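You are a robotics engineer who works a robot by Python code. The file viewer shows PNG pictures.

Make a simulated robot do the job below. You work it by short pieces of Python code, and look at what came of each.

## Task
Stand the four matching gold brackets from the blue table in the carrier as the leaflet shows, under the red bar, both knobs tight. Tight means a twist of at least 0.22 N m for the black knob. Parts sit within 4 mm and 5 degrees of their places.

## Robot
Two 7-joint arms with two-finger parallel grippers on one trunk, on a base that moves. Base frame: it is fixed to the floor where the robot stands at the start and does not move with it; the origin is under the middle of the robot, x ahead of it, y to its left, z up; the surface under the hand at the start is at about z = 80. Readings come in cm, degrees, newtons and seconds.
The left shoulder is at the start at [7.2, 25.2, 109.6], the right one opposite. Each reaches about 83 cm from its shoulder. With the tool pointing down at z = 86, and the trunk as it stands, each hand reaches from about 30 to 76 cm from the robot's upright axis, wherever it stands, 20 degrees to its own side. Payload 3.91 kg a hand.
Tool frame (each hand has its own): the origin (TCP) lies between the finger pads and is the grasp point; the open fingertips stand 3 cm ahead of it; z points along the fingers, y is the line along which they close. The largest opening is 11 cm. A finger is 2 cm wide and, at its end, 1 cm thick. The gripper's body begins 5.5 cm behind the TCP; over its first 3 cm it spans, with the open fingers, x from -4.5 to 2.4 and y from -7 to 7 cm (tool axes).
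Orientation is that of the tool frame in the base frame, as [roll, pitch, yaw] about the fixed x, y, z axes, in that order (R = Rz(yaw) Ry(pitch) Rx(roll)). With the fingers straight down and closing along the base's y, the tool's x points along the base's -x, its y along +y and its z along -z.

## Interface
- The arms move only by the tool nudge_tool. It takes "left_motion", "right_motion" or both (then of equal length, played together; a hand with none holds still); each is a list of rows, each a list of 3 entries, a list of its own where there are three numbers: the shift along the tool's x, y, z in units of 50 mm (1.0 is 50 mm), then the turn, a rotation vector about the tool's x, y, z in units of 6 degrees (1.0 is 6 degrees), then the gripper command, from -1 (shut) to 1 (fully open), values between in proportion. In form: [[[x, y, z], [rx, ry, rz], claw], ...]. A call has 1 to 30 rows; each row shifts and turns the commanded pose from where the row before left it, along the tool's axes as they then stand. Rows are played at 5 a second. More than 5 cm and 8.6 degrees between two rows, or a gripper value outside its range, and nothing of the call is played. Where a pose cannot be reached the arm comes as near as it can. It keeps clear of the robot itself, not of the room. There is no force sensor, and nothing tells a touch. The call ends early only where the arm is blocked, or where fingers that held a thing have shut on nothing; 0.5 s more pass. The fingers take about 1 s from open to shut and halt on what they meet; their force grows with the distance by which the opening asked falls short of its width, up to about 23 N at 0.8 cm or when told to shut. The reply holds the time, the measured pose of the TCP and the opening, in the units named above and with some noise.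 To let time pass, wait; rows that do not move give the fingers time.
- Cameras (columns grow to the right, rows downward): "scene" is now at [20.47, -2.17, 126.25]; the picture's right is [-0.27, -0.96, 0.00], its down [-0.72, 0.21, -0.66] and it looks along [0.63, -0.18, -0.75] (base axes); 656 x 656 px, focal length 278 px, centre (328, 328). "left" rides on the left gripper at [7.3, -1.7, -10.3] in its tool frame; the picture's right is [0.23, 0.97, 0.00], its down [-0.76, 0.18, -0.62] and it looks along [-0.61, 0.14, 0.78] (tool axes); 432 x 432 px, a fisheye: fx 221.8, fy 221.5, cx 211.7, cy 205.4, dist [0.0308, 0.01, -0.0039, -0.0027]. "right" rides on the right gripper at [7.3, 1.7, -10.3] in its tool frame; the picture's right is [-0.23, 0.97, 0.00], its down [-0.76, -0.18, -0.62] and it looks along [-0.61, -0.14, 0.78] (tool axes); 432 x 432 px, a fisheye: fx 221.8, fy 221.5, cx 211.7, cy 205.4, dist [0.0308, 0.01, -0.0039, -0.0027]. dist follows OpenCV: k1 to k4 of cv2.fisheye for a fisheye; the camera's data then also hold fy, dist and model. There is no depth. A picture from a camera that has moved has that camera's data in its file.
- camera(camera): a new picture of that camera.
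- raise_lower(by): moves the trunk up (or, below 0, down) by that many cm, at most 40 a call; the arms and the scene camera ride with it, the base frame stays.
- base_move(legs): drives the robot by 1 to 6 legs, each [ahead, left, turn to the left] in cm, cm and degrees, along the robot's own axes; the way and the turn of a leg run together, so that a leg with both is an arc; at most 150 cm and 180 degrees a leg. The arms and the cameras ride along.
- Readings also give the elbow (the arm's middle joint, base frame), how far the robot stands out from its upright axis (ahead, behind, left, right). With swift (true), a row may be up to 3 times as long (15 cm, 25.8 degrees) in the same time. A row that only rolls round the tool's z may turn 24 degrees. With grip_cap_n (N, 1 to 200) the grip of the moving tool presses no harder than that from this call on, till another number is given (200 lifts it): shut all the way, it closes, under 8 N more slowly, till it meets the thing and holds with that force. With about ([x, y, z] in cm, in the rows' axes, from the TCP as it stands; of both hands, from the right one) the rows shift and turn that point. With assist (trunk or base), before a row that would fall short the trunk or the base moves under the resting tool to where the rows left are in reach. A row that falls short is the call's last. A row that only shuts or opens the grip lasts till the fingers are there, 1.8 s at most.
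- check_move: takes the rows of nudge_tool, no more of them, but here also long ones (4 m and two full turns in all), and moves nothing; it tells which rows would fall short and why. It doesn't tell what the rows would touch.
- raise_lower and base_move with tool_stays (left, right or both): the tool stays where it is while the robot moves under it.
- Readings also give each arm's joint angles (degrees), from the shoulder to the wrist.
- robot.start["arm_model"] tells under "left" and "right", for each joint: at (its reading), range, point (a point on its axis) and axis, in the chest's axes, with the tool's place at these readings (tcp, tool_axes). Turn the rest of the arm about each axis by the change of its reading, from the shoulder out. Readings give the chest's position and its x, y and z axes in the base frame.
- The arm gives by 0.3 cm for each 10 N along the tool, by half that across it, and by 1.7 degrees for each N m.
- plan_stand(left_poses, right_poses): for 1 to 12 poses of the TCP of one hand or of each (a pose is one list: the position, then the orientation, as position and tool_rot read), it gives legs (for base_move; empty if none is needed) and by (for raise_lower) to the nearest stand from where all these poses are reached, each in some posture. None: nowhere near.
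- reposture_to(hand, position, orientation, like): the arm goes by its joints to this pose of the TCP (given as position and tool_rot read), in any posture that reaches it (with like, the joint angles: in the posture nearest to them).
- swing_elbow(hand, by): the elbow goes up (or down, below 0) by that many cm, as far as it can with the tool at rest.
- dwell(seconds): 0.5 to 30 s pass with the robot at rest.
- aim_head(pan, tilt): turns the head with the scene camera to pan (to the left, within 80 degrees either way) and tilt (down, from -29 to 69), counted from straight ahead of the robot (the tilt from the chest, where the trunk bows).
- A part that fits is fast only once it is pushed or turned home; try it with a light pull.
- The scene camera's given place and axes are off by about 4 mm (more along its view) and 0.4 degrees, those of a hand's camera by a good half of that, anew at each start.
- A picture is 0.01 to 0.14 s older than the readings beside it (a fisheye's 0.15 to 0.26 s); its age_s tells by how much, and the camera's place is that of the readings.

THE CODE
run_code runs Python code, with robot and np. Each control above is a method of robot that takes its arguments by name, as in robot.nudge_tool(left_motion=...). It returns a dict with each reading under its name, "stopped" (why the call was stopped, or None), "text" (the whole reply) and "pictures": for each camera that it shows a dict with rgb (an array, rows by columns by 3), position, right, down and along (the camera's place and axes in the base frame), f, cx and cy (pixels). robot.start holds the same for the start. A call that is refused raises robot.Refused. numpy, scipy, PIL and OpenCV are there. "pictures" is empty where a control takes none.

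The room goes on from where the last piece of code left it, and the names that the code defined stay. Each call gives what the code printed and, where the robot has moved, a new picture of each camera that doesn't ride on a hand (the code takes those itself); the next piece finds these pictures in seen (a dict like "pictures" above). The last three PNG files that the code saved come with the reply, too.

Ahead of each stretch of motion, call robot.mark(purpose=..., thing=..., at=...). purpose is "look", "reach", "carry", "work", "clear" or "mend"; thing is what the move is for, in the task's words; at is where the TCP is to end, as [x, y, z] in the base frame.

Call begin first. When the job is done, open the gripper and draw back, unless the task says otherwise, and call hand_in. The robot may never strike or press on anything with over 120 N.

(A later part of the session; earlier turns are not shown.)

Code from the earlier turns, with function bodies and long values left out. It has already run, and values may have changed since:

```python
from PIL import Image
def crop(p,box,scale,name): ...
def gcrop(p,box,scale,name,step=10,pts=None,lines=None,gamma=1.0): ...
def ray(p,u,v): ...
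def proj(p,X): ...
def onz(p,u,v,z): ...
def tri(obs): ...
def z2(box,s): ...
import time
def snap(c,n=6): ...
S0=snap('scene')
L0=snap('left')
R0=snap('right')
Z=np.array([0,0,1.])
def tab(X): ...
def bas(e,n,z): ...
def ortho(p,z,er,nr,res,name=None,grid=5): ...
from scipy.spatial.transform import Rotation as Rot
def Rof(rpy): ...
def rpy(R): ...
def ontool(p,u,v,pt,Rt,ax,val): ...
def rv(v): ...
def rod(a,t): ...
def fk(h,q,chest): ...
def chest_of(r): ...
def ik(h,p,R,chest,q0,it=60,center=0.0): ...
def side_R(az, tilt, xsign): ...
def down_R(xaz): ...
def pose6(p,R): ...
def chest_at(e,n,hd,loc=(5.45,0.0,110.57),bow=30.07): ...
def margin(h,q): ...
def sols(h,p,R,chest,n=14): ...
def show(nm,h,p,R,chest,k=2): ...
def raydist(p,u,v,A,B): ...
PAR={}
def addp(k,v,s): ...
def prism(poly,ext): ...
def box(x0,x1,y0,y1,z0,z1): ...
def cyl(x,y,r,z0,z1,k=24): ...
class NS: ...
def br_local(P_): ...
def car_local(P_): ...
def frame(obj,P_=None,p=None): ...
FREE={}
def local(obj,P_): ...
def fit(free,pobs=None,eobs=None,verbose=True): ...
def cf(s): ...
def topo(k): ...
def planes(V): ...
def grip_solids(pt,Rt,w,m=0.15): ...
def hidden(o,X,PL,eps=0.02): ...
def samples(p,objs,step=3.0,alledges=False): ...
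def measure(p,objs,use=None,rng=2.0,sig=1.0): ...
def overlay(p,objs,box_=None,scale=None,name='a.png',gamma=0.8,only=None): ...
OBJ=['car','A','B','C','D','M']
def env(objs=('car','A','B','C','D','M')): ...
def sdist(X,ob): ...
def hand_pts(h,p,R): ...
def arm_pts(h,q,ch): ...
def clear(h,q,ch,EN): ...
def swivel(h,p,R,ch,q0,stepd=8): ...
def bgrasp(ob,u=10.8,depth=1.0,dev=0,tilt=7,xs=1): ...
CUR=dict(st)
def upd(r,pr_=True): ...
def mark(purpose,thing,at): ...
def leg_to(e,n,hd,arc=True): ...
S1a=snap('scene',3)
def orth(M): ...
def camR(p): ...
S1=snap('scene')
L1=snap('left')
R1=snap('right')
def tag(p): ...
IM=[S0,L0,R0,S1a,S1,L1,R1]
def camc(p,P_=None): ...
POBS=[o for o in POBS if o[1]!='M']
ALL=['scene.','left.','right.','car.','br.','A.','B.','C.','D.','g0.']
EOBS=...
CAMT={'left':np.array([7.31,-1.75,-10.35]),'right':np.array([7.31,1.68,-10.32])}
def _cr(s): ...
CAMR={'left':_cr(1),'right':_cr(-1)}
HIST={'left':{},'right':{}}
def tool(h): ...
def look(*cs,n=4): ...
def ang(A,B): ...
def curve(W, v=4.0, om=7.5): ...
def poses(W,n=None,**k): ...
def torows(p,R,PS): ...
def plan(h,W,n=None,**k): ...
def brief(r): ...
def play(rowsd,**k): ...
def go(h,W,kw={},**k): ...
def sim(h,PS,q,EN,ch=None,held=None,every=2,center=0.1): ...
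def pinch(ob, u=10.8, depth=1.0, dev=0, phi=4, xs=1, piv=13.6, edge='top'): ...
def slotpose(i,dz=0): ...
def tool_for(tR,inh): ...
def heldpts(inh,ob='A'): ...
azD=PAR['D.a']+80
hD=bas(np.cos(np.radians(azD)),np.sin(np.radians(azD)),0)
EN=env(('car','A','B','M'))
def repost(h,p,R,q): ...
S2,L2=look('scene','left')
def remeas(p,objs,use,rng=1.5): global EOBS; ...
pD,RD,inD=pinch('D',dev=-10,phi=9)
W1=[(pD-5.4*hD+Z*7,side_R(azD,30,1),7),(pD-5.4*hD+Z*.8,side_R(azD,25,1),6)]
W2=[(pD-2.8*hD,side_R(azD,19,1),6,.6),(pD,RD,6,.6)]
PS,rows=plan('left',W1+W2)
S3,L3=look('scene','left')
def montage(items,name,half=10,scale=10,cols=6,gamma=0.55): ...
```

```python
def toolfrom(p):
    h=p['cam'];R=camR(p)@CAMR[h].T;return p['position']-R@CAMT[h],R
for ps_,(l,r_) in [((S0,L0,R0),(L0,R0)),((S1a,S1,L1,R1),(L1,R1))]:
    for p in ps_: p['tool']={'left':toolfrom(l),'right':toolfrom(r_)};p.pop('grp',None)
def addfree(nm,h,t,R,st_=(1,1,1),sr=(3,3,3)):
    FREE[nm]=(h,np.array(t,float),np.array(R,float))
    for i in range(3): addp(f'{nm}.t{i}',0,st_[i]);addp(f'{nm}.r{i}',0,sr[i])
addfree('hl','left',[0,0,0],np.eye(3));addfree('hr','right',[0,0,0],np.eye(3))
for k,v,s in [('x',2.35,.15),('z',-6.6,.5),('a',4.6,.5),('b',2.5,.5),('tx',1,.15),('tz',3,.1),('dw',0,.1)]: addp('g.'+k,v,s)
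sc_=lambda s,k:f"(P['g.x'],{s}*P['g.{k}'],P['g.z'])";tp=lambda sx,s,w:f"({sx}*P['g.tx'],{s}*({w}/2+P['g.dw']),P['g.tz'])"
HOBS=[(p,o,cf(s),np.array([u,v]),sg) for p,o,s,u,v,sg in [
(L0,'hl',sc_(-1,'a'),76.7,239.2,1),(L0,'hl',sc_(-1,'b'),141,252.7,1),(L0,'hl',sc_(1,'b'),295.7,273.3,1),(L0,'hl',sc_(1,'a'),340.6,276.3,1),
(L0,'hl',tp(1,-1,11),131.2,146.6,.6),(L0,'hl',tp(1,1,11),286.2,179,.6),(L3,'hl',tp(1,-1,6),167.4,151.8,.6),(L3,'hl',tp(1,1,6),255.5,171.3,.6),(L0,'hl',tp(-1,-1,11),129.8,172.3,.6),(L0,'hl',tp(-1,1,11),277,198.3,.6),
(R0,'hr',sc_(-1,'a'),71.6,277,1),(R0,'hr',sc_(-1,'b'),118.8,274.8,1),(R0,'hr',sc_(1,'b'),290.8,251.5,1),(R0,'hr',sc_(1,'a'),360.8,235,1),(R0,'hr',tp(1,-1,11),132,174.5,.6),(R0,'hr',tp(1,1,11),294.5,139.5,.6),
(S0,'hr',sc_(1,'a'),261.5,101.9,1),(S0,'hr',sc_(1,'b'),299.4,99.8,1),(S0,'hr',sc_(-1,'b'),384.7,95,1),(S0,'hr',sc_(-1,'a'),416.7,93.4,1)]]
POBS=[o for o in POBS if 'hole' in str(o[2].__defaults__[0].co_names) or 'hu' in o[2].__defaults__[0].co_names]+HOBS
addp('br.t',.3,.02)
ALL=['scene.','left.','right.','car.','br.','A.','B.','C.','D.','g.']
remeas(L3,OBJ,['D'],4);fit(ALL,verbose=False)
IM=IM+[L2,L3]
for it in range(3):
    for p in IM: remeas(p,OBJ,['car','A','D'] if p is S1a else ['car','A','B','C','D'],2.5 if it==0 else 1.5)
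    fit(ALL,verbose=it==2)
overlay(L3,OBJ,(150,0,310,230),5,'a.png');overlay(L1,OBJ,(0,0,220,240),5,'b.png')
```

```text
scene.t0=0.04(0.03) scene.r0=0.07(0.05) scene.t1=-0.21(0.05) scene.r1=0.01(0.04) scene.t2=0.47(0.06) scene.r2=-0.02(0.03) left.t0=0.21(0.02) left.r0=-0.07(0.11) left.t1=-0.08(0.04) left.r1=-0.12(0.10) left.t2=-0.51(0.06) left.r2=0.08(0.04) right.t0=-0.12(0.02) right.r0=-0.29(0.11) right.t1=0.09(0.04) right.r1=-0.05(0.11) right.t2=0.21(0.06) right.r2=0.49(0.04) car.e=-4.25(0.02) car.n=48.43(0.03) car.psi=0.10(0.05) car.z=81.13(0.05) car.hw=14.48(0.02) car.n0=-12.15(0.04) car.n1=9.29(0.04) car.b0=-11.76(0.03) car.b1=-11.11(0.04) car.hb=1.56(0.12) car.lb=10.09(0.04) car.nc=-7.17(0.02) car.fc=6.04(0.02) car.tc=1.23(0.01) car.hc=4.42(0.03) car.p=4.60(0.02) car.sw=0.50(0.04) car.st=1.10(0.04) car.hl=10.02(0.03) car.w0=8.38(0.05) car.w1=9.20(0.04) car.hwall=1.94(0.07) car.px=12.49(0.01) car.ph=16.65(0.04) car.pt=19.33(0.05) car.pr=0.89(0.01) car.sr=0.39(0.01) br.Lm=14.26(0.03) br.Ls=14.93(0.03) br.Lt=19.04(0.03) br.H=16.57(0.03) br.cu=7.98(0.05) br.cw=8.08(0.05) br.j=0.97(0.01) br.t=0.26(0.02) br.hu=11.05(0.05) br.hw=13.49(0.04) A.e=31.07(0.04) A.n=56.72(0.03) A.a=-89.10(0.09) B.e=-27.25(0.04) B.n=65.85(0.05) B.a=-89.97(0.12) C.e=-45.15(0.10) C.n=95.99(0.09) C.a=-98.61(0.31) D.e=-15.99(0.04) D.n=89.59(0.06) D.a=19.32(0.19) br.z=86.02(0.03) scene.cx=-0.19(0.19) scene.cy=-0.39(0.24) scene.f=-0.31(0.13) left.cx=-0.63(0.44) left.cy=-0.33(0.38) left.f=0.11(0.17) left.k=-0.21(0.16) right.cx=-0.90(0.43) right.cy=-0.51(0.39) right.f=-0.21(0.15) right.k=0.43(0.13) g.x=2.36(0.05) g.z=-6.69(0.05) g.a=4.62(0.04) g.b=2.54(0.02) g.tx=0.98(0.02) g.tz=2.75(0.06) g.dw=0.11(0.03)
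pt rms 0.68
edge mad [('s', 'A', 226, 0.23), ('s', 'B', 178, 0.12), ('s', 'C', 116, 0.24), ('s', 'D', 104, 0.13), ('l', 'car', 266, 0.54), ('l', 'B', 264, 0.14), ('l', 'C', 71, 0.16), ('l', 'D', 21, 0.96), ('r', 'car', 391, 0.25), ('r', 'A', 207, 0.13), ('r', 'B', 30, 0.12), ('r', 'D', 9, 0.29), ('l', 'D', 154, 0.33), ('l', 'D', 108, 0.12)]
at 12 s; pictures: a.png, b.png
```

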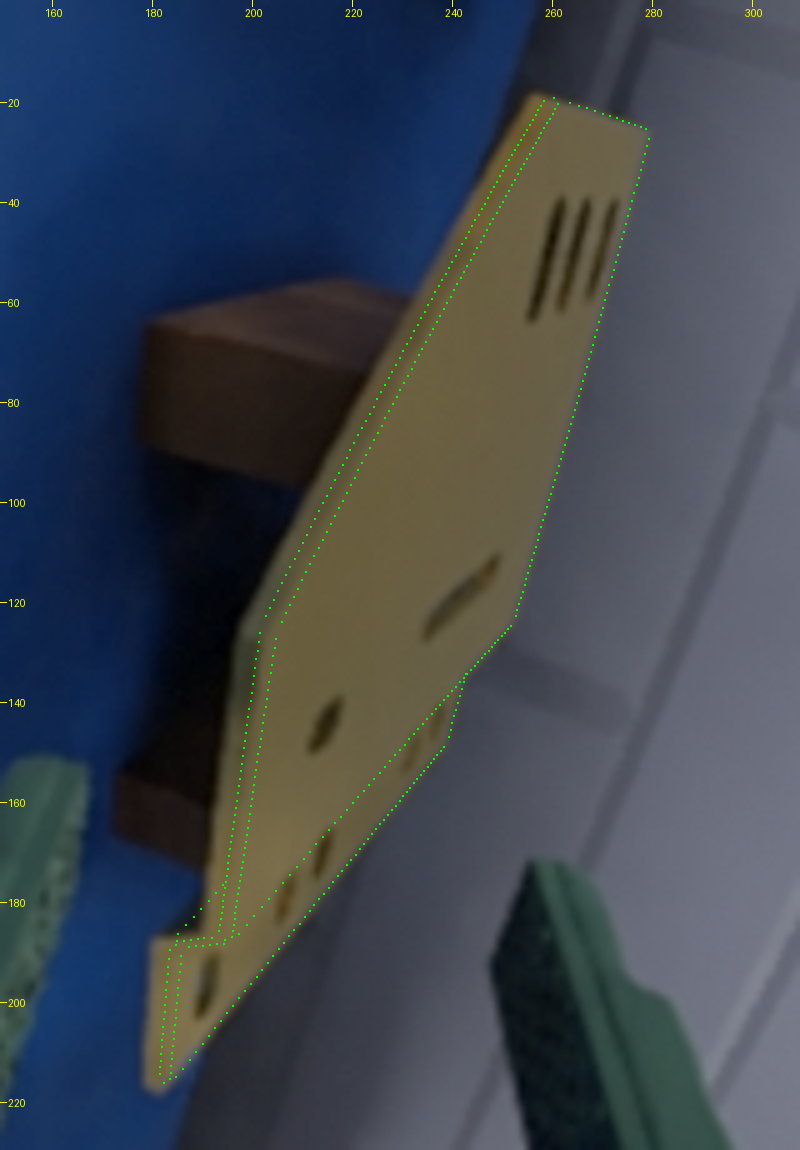

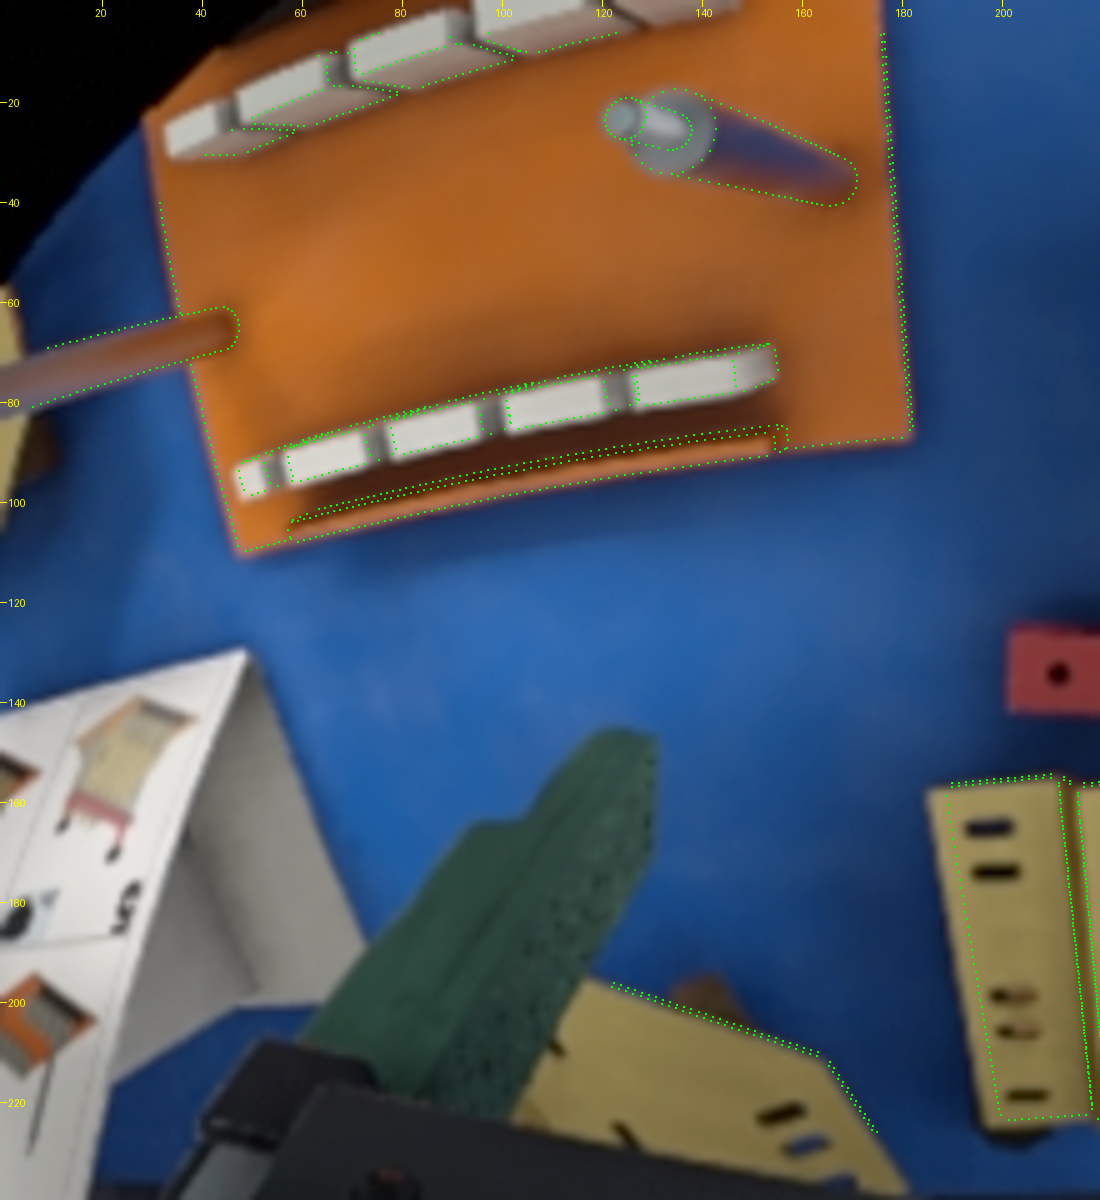

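```python
def goldimg(p):
    a=p['rgb'].astype(np.float32);r_,g_,b_=a[...,0],a[...,1],a[...,2]
    s=np.clip(((g_-b_)/(g_+b_+12)-.03)/.12,0,1)*np.clip((g_/(r_+1)-.68)/.1,0,1)
    return np.repeat((s*160)[...,None],3,2)
def remeas(p,objs,use,rng=1.5,gold=False,sig=1.0):
    global EOBS
    q=dict(p,rgb=goldimg(p)) if gold else p
    EOBS=[e for e in EOBS if not(e[0] is p and e[1] in use)]+[(p,)+e[1:] for e in measure(q,objs,use=use,rng=rng,sig=sig)]
for it in range(2):
    for p in(L1,L2,L3): remeas(p,OBJ,['D'],6,gold=True,sig=.4)
    fit(ALL,verbose=False)
for it in range(3):
    for p in IM: remeas(p,OBJ,['car','A','D'] if p is S1a else ['car','A','B','C','D'],2 if it==0 else 1.5)
    remeas(L3,OBJ,['D'],4,gold=True)
    fit(ALL,verbose=it==2)
overlay(L3,OBJ,(150,0,310,230),4,'a.png');overlay(L2,OBJ,(90,10,230,170),6,'b.png')
print(HIST)
```

```text
scene.t0=0.03(0.03) scene.r0=0.05(0.05) scene.t1=-0.12(0.05) scene.r1=0.06(0.04) scene.t2=0.60(0.06) scene.r2=0.01(0.03) left.t0=0.24(0.02) left.r0=-0.03(0.11) left.t1=-0.16(0.04) left.r1=-0.16(0.10) left.t2=-0.33(0.06) left.r2=0.08(0.04) right.t0=-0.11(0.02) right.r0=-0.26(0.10) right.t1=0.01(0.04) right.r1=-0.09(0.11) right.t2=0.38(0.06) right.r2=0.51(0.04) car.e=-4.21(0.02) car.n=48.45(0.03) car.psi=0.06(0.05) car.z=80.91(0.05) car.hw=14.48(0.02) car.n0=-12.15(0.04) car.n1=9.28(0.04) car.b0=-11.87(0.03) car.b1=-11.22(0.03) car.hb=1.98(0.08) car.lb=10.02(0.04) car.nc=-7.18(0.02) car.fc=6.03(0.02) car.tc=1.23(0.01) car.hc=4.43(0.03) car.p=4.60(0.02) car.sw=0.49(0.04) car.st=1.09(0.05) car.hl=10.02(0.03) car.w0=8.31(0.04) car.w1=9.16(0.04) car.hwall=2.02(0.06) car.px=12.49(0.01) car.ph=16.67(0.04) car.pt=19.36(0.05) car.pr=0.89(0.01) car.sr=0.39(0.01) br.Lm=14.25(0.03) br.Ls=14.92(0.03) br.Lt=19.03(0.03) br.H=16.57(0.03) br.cu=7.94(0.05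) br.cw=8.10(0.05) br.j=0.96(0.01) br.t=0.28(0.02) br.hu=11.04(0.05) br.hw=13.48(0.04) A.e=31.12(0.05) A.n=56.70(0.04) A.a=-89.14(0.09) B.e=-27.18(0.04) B.n=65.86(0.05) B.a=-90.02(0.12) C.e=-45.00(0.10) C.n=95.96(0.10) C.a=-98.65(0.31) D.e=-15.87(0.04) D.n=89.56(0.08) D.a=19.23(0.20) br.z=85.78(0.03) scene.cx=-0.29(0.19) scene.cy=-0.49(0.24) scene.f=-0.22(0.13) left.cx=-0.26(0.43) left.cy=-0.11(0.39) left.f=0.11(0.17) left.k=-0.10(0.15) right.cx=-0.78(0.43) right.cy=-0.43(0.39) right.f=-0.19(0.15) right.k=0.46(0.13) g.x=2.35(0.05) g.z=-6.51(0.05) g.a=4.60(0.04) g.b=2.52(0.02) g.tx=0.98(0.02) g.tz=2.87(0.07) g.dw=0.08(0.03)
pt rms 0.65
edge mad [('s', 'A', 226, 0.14), ('s', 'B', 178, 0.13), ('s', 'C', 116, 0.25), ('s', 'D', 104, 0.13), ('l', 'car', 264, 0.49), ('l', 'B', 264, 0.13), ('l', 'C', 71, 0.13), ('l', 'D', 23, 1.02), ('r', 'car', 433, 0.25), ('r', 'A', 207, 0.13), ('r', 'B', 30, 0.1), ('r', 'D', 9, 0.13), ('l', 'D', 154, 0.5), ('l', 'D', 167, 0.42)]
{'left': {10.0: array([-0.1 , -0.13, -0.26, -0.04,  0.04, -0.06]), 11.7: array([ 0.1 , -0.18,  0.08,  0.05, -0.01,  0.05])}, 'right': {10.0: array([-0.03,  0.07,  0.04,  0.  , -0.03,  0.03]), 11.7: array([-0.03,  0.08,  0.05, -0.01, -0.04,  0.02])}}
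at 12 s; pictures: a.png, b.png
```

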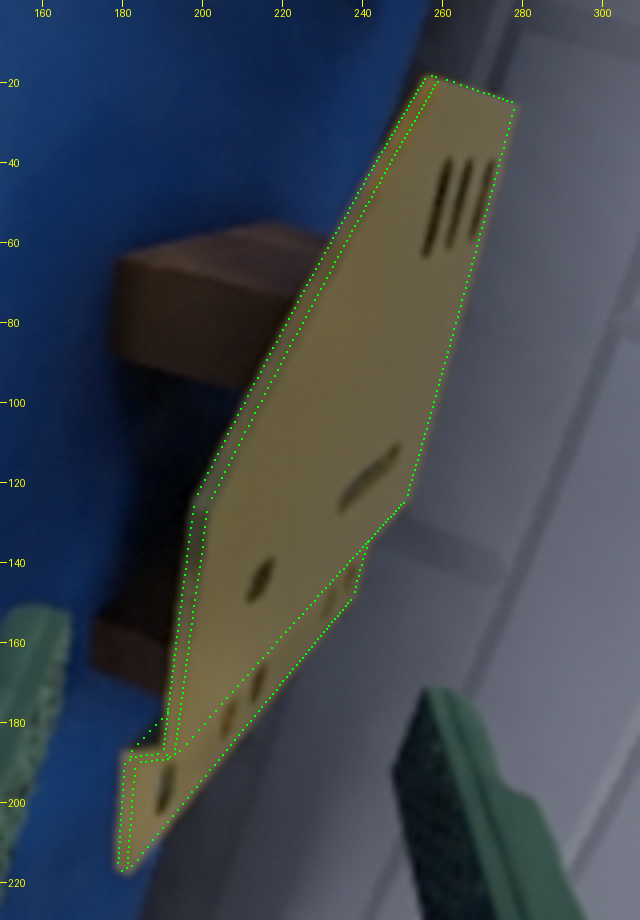

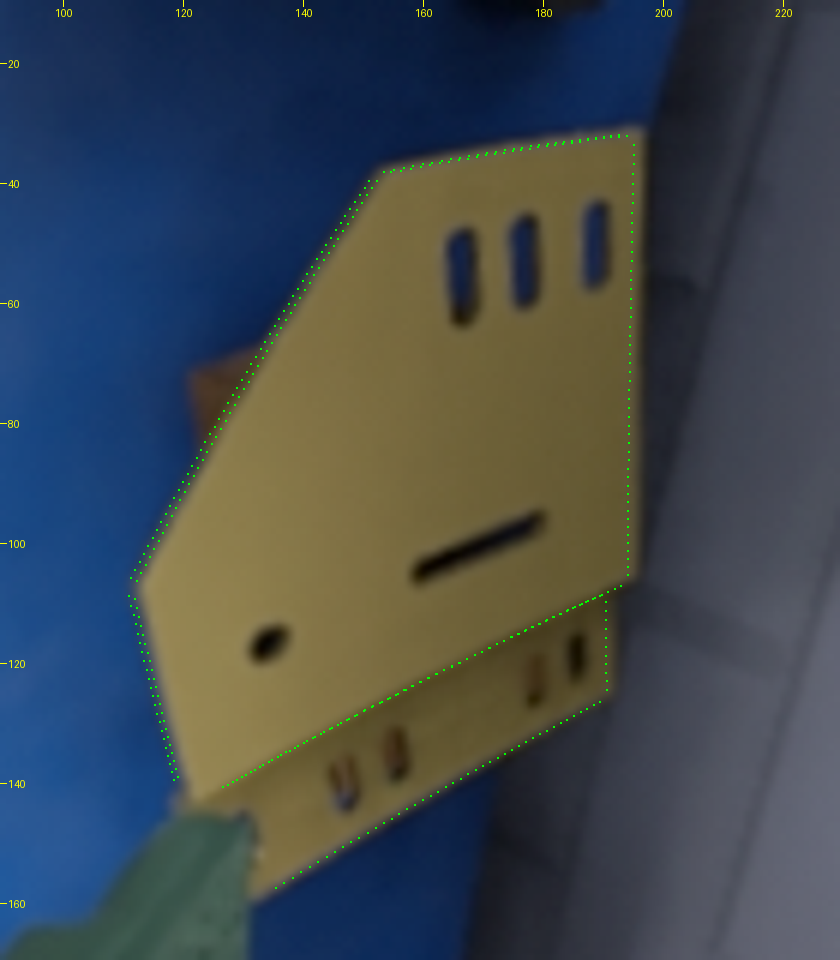

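```python
pD,RD,inD=pinch('D',dev=-10,phi=9)
W2=[(pD-2.8*hD,side_R(azD,19,1),6,.6),(pD,RD,5.6,.6)]
PS,rows=plan('left',W2)
def grips(*ws): return [[[0,0,0],[0,0,0],float(w/5.5-1)] for w in ws]
r=play({'left':rows+grips(3.5,1.5,0)})
time.sleep(.4)
S4,L4=look('scene','left');print(tab(S4['tool']['left'][0]-pD))
addfree('Dh','left',*inD,st_=(.5,.1,.5),sr=(1,3,1))
overlay(L4,['Dh'],(0,0,432,432),2.5,'a.png')
```

```text
t 14.7 stopped: None
  left [-0.84 78.77 87.45] w 0.39 q [119.5, 5.4, -126.3, 75.7, 17.2, -86.6, 36.5] elb [-23.  54. 107.]
  right [ 11.19  46.55 116.18] w 11.01 q [139.2, 22.7, -68.0, 97.9, -66.3, 115.1, -95.8] elb [ 36.  34. 121.]
  chest [ -6.78  13.12 110.62] ["left joints allow a turn about the tool's z of: [220.0, -200.0]"]
[-0.29  0.01 -0.09]
at 15 s; pictures: scene, a.png
```

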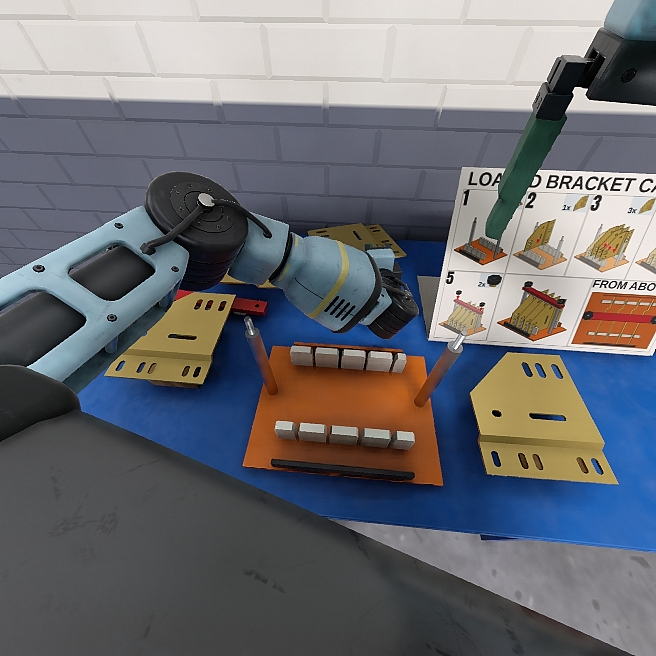

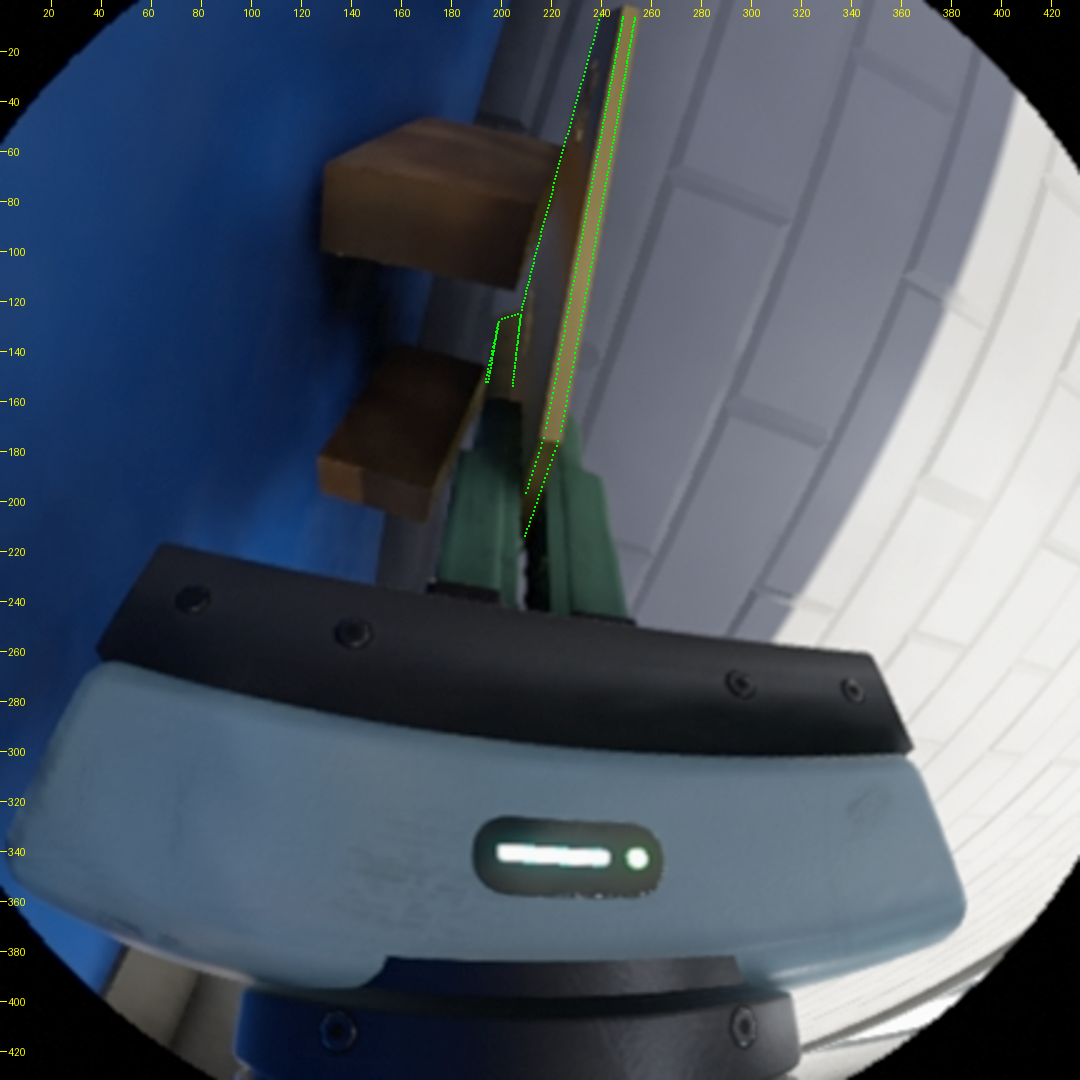

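```python
def slerp(A,B,t): return A@rv(t*Rot.from_matrix(A.T@B).as_rotvec())
inD=(inD[0]+[-.29,0,0],inD[1]);addfree('Dh','left',*inD,st_=(.5,.1,.5),sr=(1,3,1))
pc,Rc=tool_for(slotpose(0,6),inD)
W3=[(pD+Z*6-1.5*hD,RD,0,.7),(bas(-3,72,103),slerp(RD,Rc,.2),0),(bas(-5,62,107),slerp(RD,Rc,.7),0),(bas(-9.5,52,106.5),Rc,0),(pc,Rc,0,.7)]
PS,rows=plan('left',W3);print(robot.check_move(left_motion=rows)['text'])
q=sim('left',PS,CUR['left_joint angles'],EN,held=heldpts(inD),center=0.02)
```

```text
every row is in reach
0 [-0.7 78.3 89.3] [ 120.    7. -123.   78.   16.  -88.   34.] e0.0 elb [-23.  54. 108.] {'car': 3.1, 'leaf': 5.7, 'table': 4.3} held wall 2.5
2 [-0.4 76.7 94.9] [ 124.   10. -116.   86.   18.  -93.   28.] e0.0 elb [-25.  54. 111.] {'car': 5.3} held leaf 3.5
4 [ -2.2  73.5 101.3] [ 128.   15. -105.   94.   29. -102.   28.] e0.0 elb [-28.  54. 114.] {'car': 5.8} held leaf 6.0
6 [ -3.5  70.3 104.1] [ 130.   16.  -96.   97.   40. -110.   34.] e0.0 elb [-28.  54. 115.] {} held leaf 9.4
8 [ -3.9  67.7 105.7] [ 132.   16.  -91.   97.   53. -114.   44.] e0.0 elb [-28.  54. 116.] {} held M 8.2
10 [ -4.3  65.1 106.7] [ 135.   17.  -89.   96.   67. -114.   56.] e0.0 elb [-29.  54. 118.] {} held M 9.9
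12 [ -5.   61.9 107. ] [ 137.   20.  -87.   99.   80. -112.   69.] e0.0 elb [-31.  53. 119.] {} held car 5.8
14 [ -6.6  58.2 106.9] [ 138.   26.  -85.  105.   91. -108.   83.] e0.0 elb [-34.  53. 120.] {} held car 5.1
16 [ -8.9  53.3 106.6] [ 138.   33.  -81.  115.  101. -102.   97.] e0.0 elb [-39.  52. 119.] {} held car 5.8
18 [-10.8  48.9 103.8] [138.  37. -83. 127. 102. -98. 106.] e0.0 elb [-41.  52. 119.] {} held car 2.9
19 [-11.1  48.  102.4] [137.  37. -84. 130. 101. -97. 108.] e0.0 elb [-41.  52. 118.] {} held car 1.5
at 15 s; pictures: scene
```

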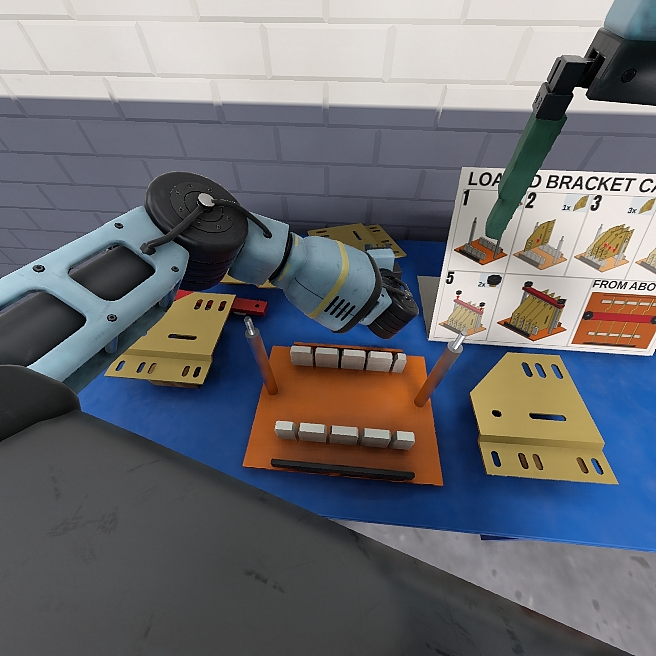

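```python
mark('carry','gold bracket',tool_for(slotpose(0),inD)[0])
W3=W3[:3]+[(bas(-9.5,52,106.5),Rc,0),(pc+Z*1.5,Rc,0,.7)]
r=go('left',W3)
time.sleep(.4)
S5,L5,R5=look('scene','left','right')
O2=['car','Dh','A','B','M']
overlay(L5,O2,(0,0,432,300),3,'a.png');overlay(R5,O2,(180,0,432,200),5,'b.png');overlay(S5,O2,(200,250,460,500),4.5,'c.png')
```

```text
t 19.2 stopped: None
  left [-10.9   48.18 104.17] w 0.39 q [143.0, 37.7, -87.6, 128.1, 105.5, -94.2, 105.7] elb [-41.  51. 121.]
  right [ 11.17  46.59 116.19] w 11.01 q [139.1, 22.7, -68.0, 98.0, -66.3, 115.0, -95.8] elb [ 36.  34. 121.]
  chest [ -6.7   13.24 110.75] ["left joints allow a turn about the tool's z of: [280.0, -70.0]"]
  rows 20 err [0.09 0.31 0.33] [-0.64 -0.02 -0.04]
at 19 s; pictures: scene, a.png, b.png, c.png
```

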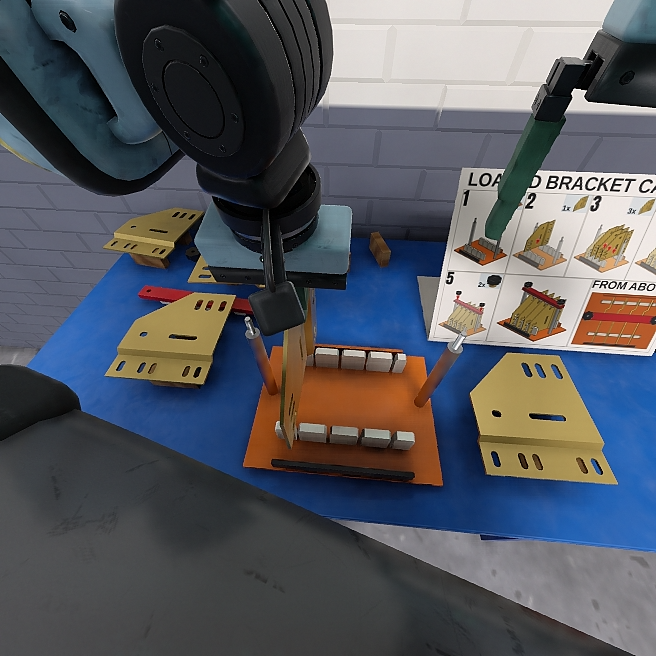

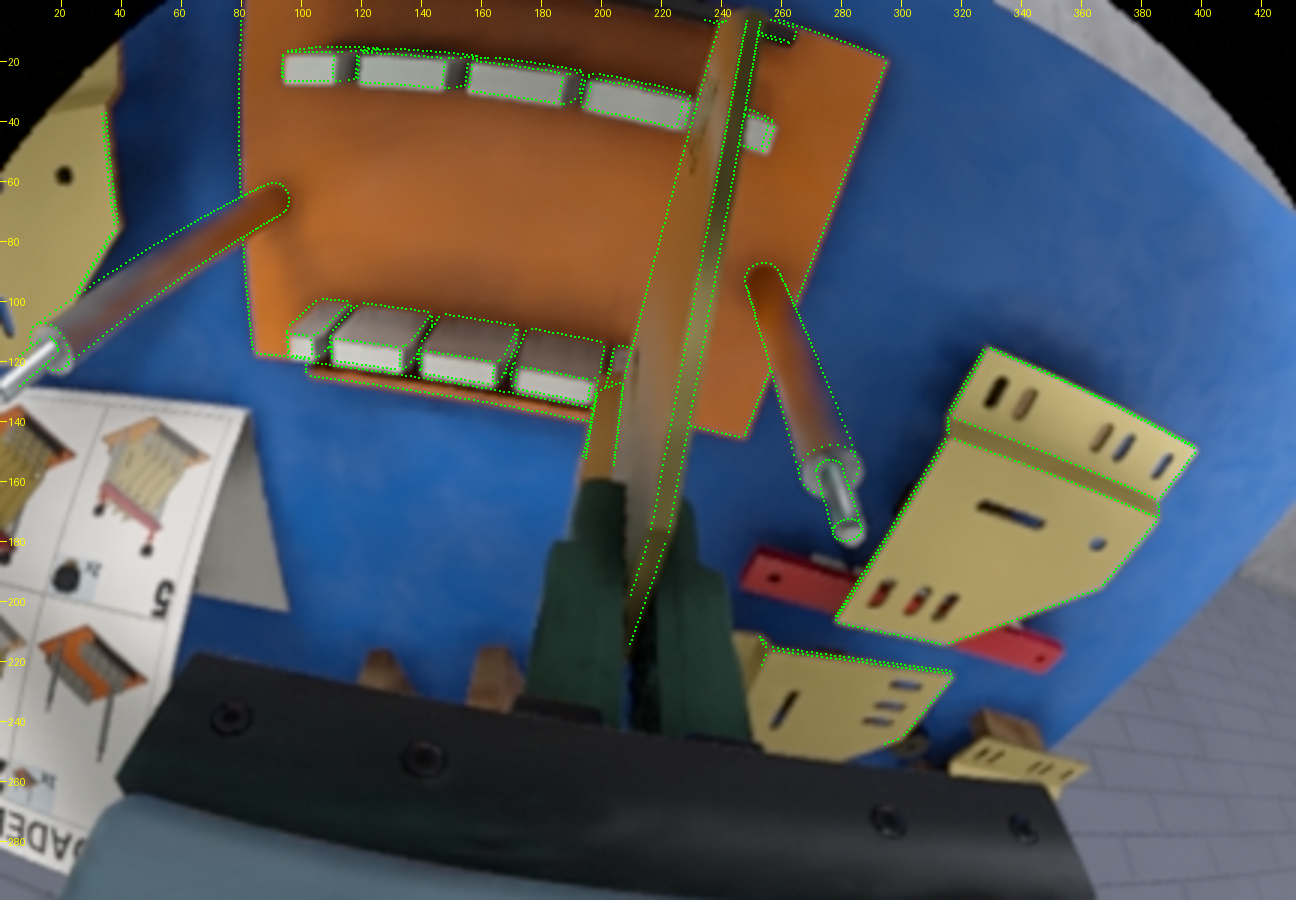

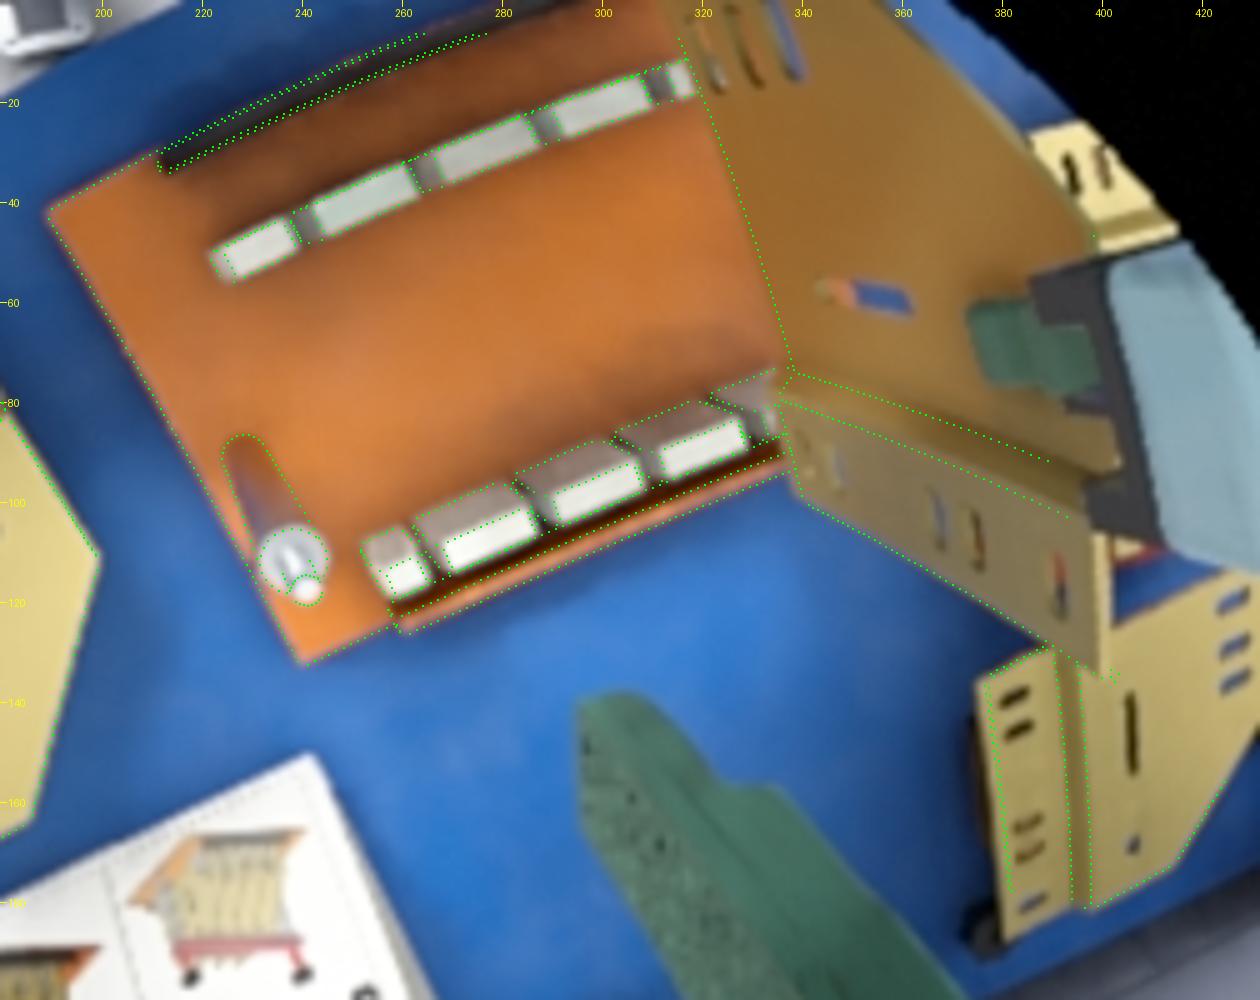

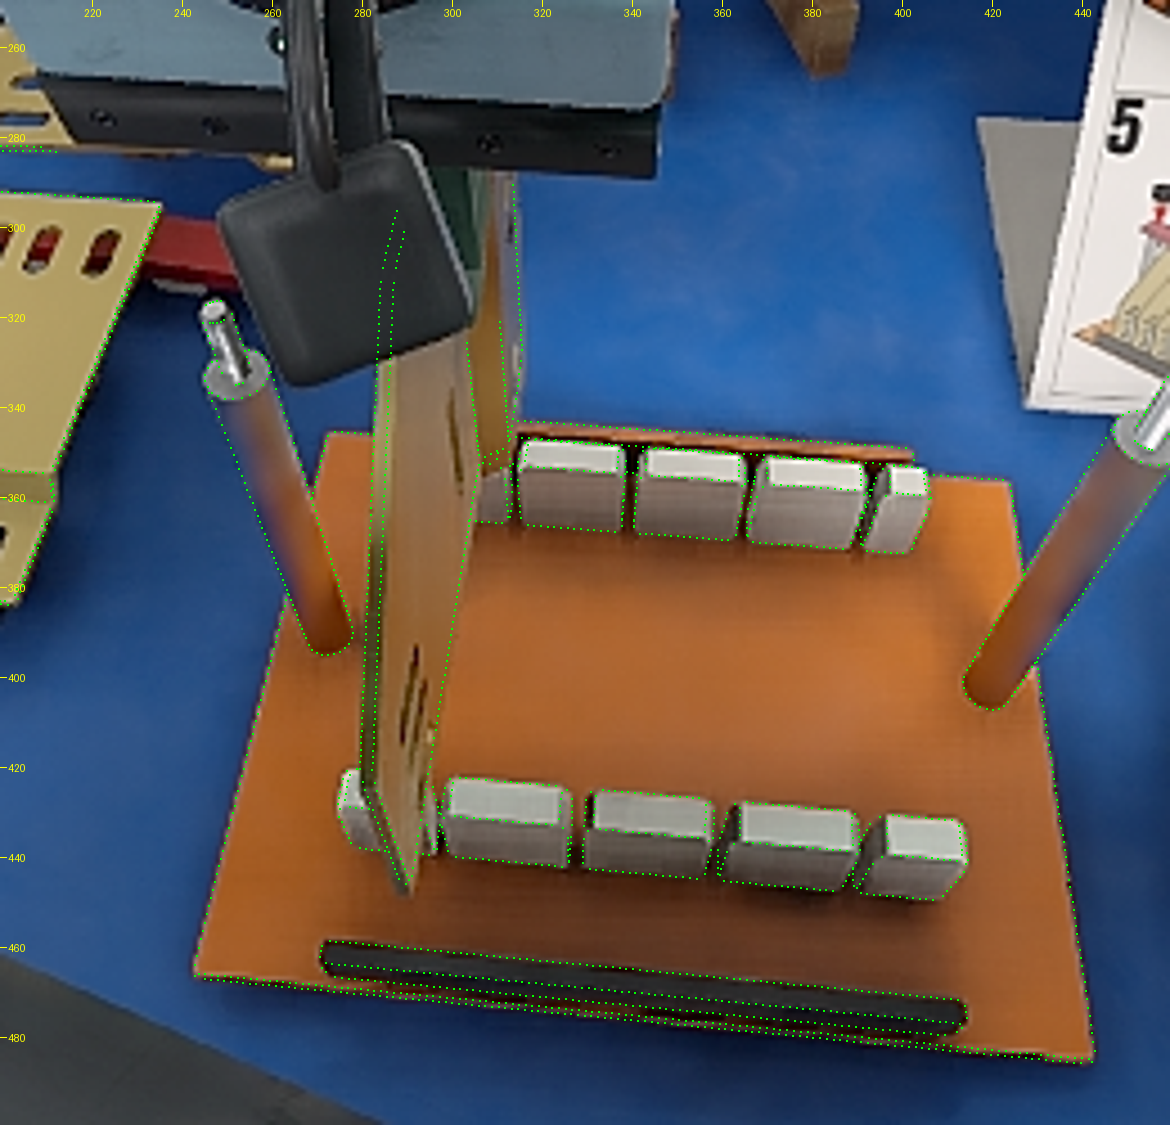

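```python
_gs=grip_solids
def samples_fix():
    pass
import inspect
_samples=samples
def samples(p,objs,step=3.0,alledges=False):
    out=_samples(p,objs,step,alledges);q=camc(p)
    PL=[]
    for h,(pt,Rt) in p.get('tool',{}).items():
        if h!=p['cam']: PL+=[planes((box(-2,2,-2,2,-2.8,.6)@CAMR[h].T+CAMT[h])@Rt.T+pt),planes(box(2,9,-2.5,2.5,-16,-11)@Rt.T+pt)]
    for ob,(I0,I1,T,uv,nr) in list(out.items()):
        t,R=frame(ob,PAR,p);V=np.vstack(local(ob,PAR))@R.T+t;ok=~hidden(q['position'],V[I0]*(1-T[:,None])+V[I1]*T[:,None],PL)
        out[ob]=(I0[ok],I1[ok],T[ok],uv[ok],nr[ok])
    return out
for it in range(2):
    for p in(S5,L5,R5): remeas(p,O2,['car','Dh','A','B'] if p is L5 else ['Dh'],2 if it==0 else 1.5)
    fit(ALL+['Dh.'],verbose=it==1)
def rel(ob,p,i):
    t,R=frame(ob,PAR,p);t0,R0_=slotpose(i);tc,Rc_=frame('car');b=NS(PAR,'br.')
    for nm,x in [('near bottom',[0,0,0]),('far bottom',[b.Lt,0,0]),('top',[11,b.H,0])]: print('  ',nm,Rc_.T@(t+R@x-t0-R0_@x))
def inhand(ob):
    return frame(ob,PAR,{'tool':{FREE[ob][0]:(np.zeros(3),np.eye(3))}})
rel('Dh',S5,0)
overlay(L5,O2,(160,0,320,230),5,'a.png');overlay(R5,O2,(280,0,432,150),6,'b.png')
```

```text
scene.t0=0.04(0.03) scene.r0=0.03(0.05) scene.t1=-0.08(0.04) scene.r1=-0.07(0.03) scene.t2=0.53(0.06) scene.r2=-0.13(0.02) left.t0=0.22(0.02) left.r0=0.12(0.10) left.t1=-0.20(0.04) left.r1=-0.14(0.10) left.t2=-0.47(0.05) left.r2=0.01(0.03) right.t0=-0.14(0.02) right.r0=-0.25(0.10) right.t1=-0.03(0.04) right.r1=0.02(0.11) right.t2=0.28(0.05) right.r2=0.38(0.04) car.e=-4.30(0.01) car.n=48.37(0.03) car.psi=0.29(0.04) car.z=80.99(0.04) car.hw=14.45(0.02) car.n0=-12.14(0.03) car.n1=9.25(0.04) car.b0=-11.85(0.03) car.b1=-11.19(0.03) car.hb=1.95(0.08) car.lb=10.00(0.04) car.nc=-7.17(0.02) car.fc=6.01(0.02) car.tc=1.23(0.01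) car.hc=4.42(0.03) car.p=4.59(0.01) car.sw=0.49(0.03) car.st=1.08(0.04) car.hl=9.98(0.02) car.w0=8.26(0.04) car.w1=9.09(0.04) car.hwall=2.07(0.06) car.px=12.46(0.01) car.ph=16.64(0.04) car.pt=19.33(0.05) car.pr=0.89(0.01) car.sr=0.39(0.01) br.Lm=14.21(0.02) br.Ls=14.89(0.03) br.Lt=18.99(0.03) br.H=16.52(0.02) br.cu=7.92(0.05) br.cw=8.07(0.05) br.j=0.97(0.01) br.t=0.28(0.02) br.hu=11.01(0.05) br.hw=13.44(0.04) A.e=30.92(0.04) A.n=56.72(0.03) A.a=-88.94(0.09) B.e=-27.26(0.04) B.n=65.64(0.04) B.a=-89.92(0.10) C.e=-45.10(0.10) C.n=95.64(0.09) C.a=-98.49(0.32) D.e=-16.05(0.03) D.n=89.25(0.07) D.a=19.51(0.20) br.z=85.84(0.03) scene.cx=-0.24(0.18) scene.cy=-0.45(0.23) scene.f=-0.04(0.12) left.cx=-0.51(0.41) left.cy=-0.13(0.36) left.f=0.09(0.15) left.k=0.14(0.13) right.cx=-1.20(0.43) right.cy=-0.31(0.38) right.f=0.03(0.15) right.k=0.45(0.13) g.x=2.36(0.04) g.z=-6.50(0.05) g.a=4.67(0.03) g.b=2.56(0.02) g.tx=0.99(0.02) g.tz=3.04(0.06) g.dw=0.17(0.02) Dh.t0=0.36(0.07) Dh.r0=0.57(0.11) Dh.t1=0.03(0.03) Dh.r1=0.94(0.34) Dh.t2=0.01(0.10) Dh.r2=0.08(0.11)
pt rms 0.85
edge mad [('l', 'C', 71, 0.18), ('l', 'D', 23, 1.34), ('r', 'car', 433, 0.22), ('r', 'A', 207, 0.17), ('r', 'B', 30, 0.13), ('r', 'D', 9, 0.09), ('l', 'D', 154, 0.37), ('l', 'D', 167, 0.44), ('s', 'Dh', 75, 0.24), ('l', 'car', 459, 0.23), ('l', 'Dh', 102, 0.16), ('l', 'A', 21, 0.39), ('l', 'B', 156, 0.14), ('r', 'Dh', 71, 0.24)]
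   near bottom [ 0.2  -0.37  7.96]
   far bottom [ 0.35 -0.38  7.44]
   top [0.13 0.08 7.65]
at 19 s; pictures: a.png, b.png
```

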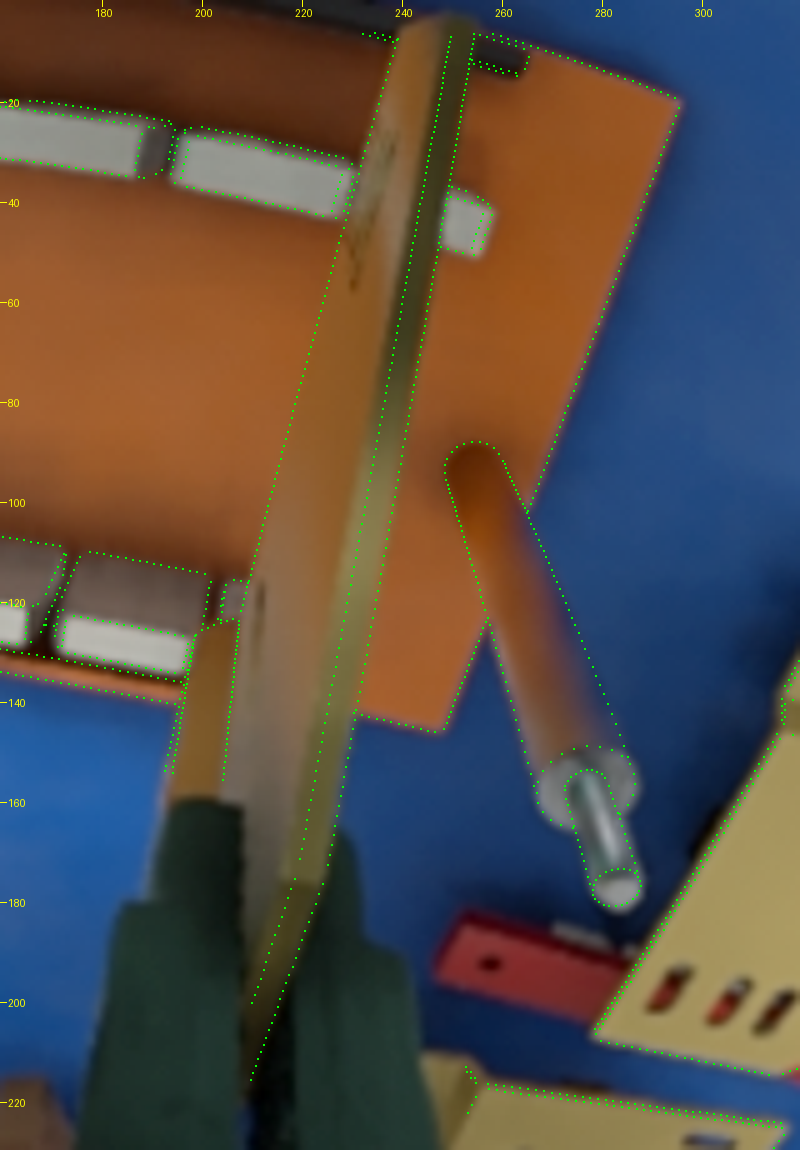

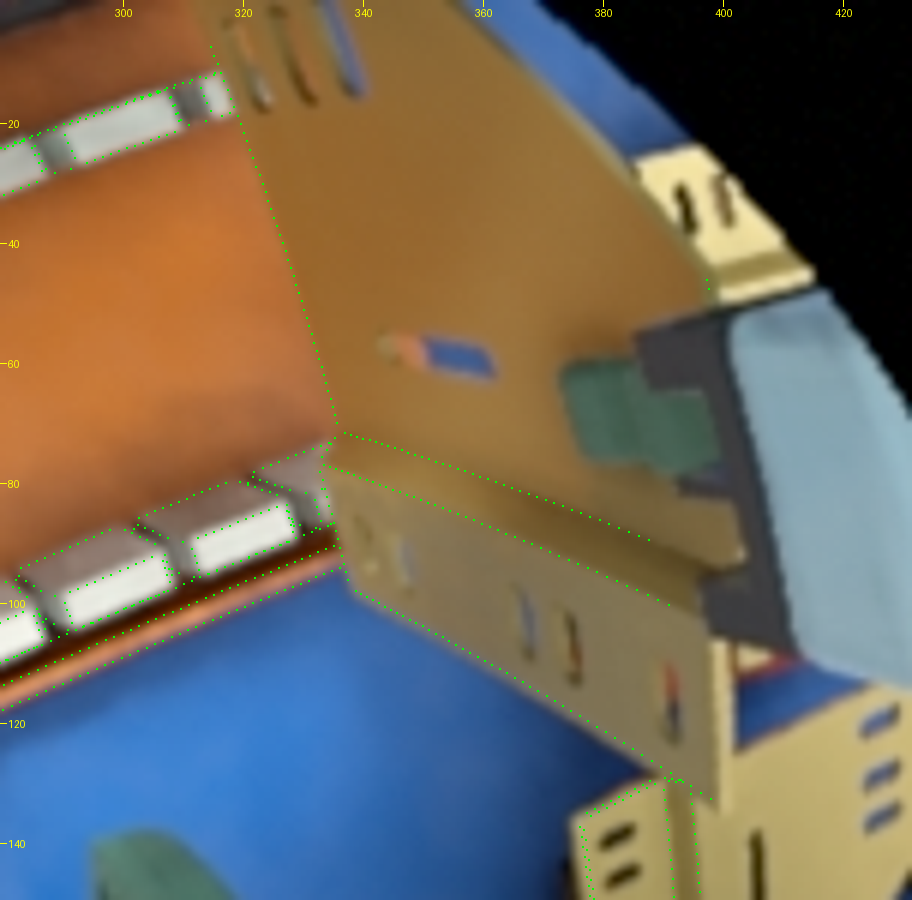

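```python
ih=inhand('Dh')
r=go('left',[(*tool_for(slotpose(0,5.3),ih),0,.4),(*tool_for(slotpose(0,3.0),ih),0,.22)])
time.sleep(.4)
S6,L6,R6=look('scene','left','right')
def fit_held(ob,ps,objs,i=None,rng=2.5,extra=[]):
    for it in range(3):
        eo=sum([measure(p,objs,use=[ob]+(['car'] if extra else []),rng=rng if it==0 else 1.5) for p in ps],[])
        fit([ob+'.']+extra,pobs=[],eobs=eo,verbose=it==2)
    if i is not None: rel(ob,ps[0],i)
rel('Dh',S6,0)
fit_held('Dh',[S6,L6,R6],O2,0)
overlay(L6,O2,(70,0,330,230),4,'a.png');overlay(R6,O2,(260,0,432,150),6,'b.png');overlay(S6,O2,(235,320,365,485),7,'c.png')
```

```text
t 20.6 stopped: None
  left [-11.11  48.21  99.57] w 0.39 q [138.6, 37.5, -91.3, 131.8, 97.9, -91.7, 109.3] elb [-41.  52. 119.]
  right [ 11.18  46.58 116.18] w 11.01 q [139.1, 22.7, -68.0, 98.0, -66.3, 115.0, -95.8] elb [ 36.  34. 121.]
  chest [ -6.69  13.23 110.75] ["left joints allow a turn about the tool's z of: [280.0, -60.0]"]
  rows 5 err [0.12 0.   0.1 ] [-0.29 -0.05 -0.02]
   near bottom [ 0.13 -0.08  3.15]
   far bottom [ 0.14 -0.08  3.06]
   top [0.12 0.01 3.1 ]
Dh.t0=0.24(0.08) Dh.r0=0.51(0.09) Dh.t1=0.01(0.02) Dh.r1=1.83(0.49) Dh.t2=-0.05(0.10) Dh.r2=0.09(0.10)
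edge mad [('s', 'Dh', 32, 0.3), ('l', 'Dh', 110, 0.13), ('r', 'Dh', 66, 0.39)]
   near bottom [ 0.13 -0.2   3.4 ]
   far bottom [ 0.14 -0.21  3.01]
   top [0.14 0.13 3.17]
at 21 s; pictures: scene, a.png, b.png, c.png
```

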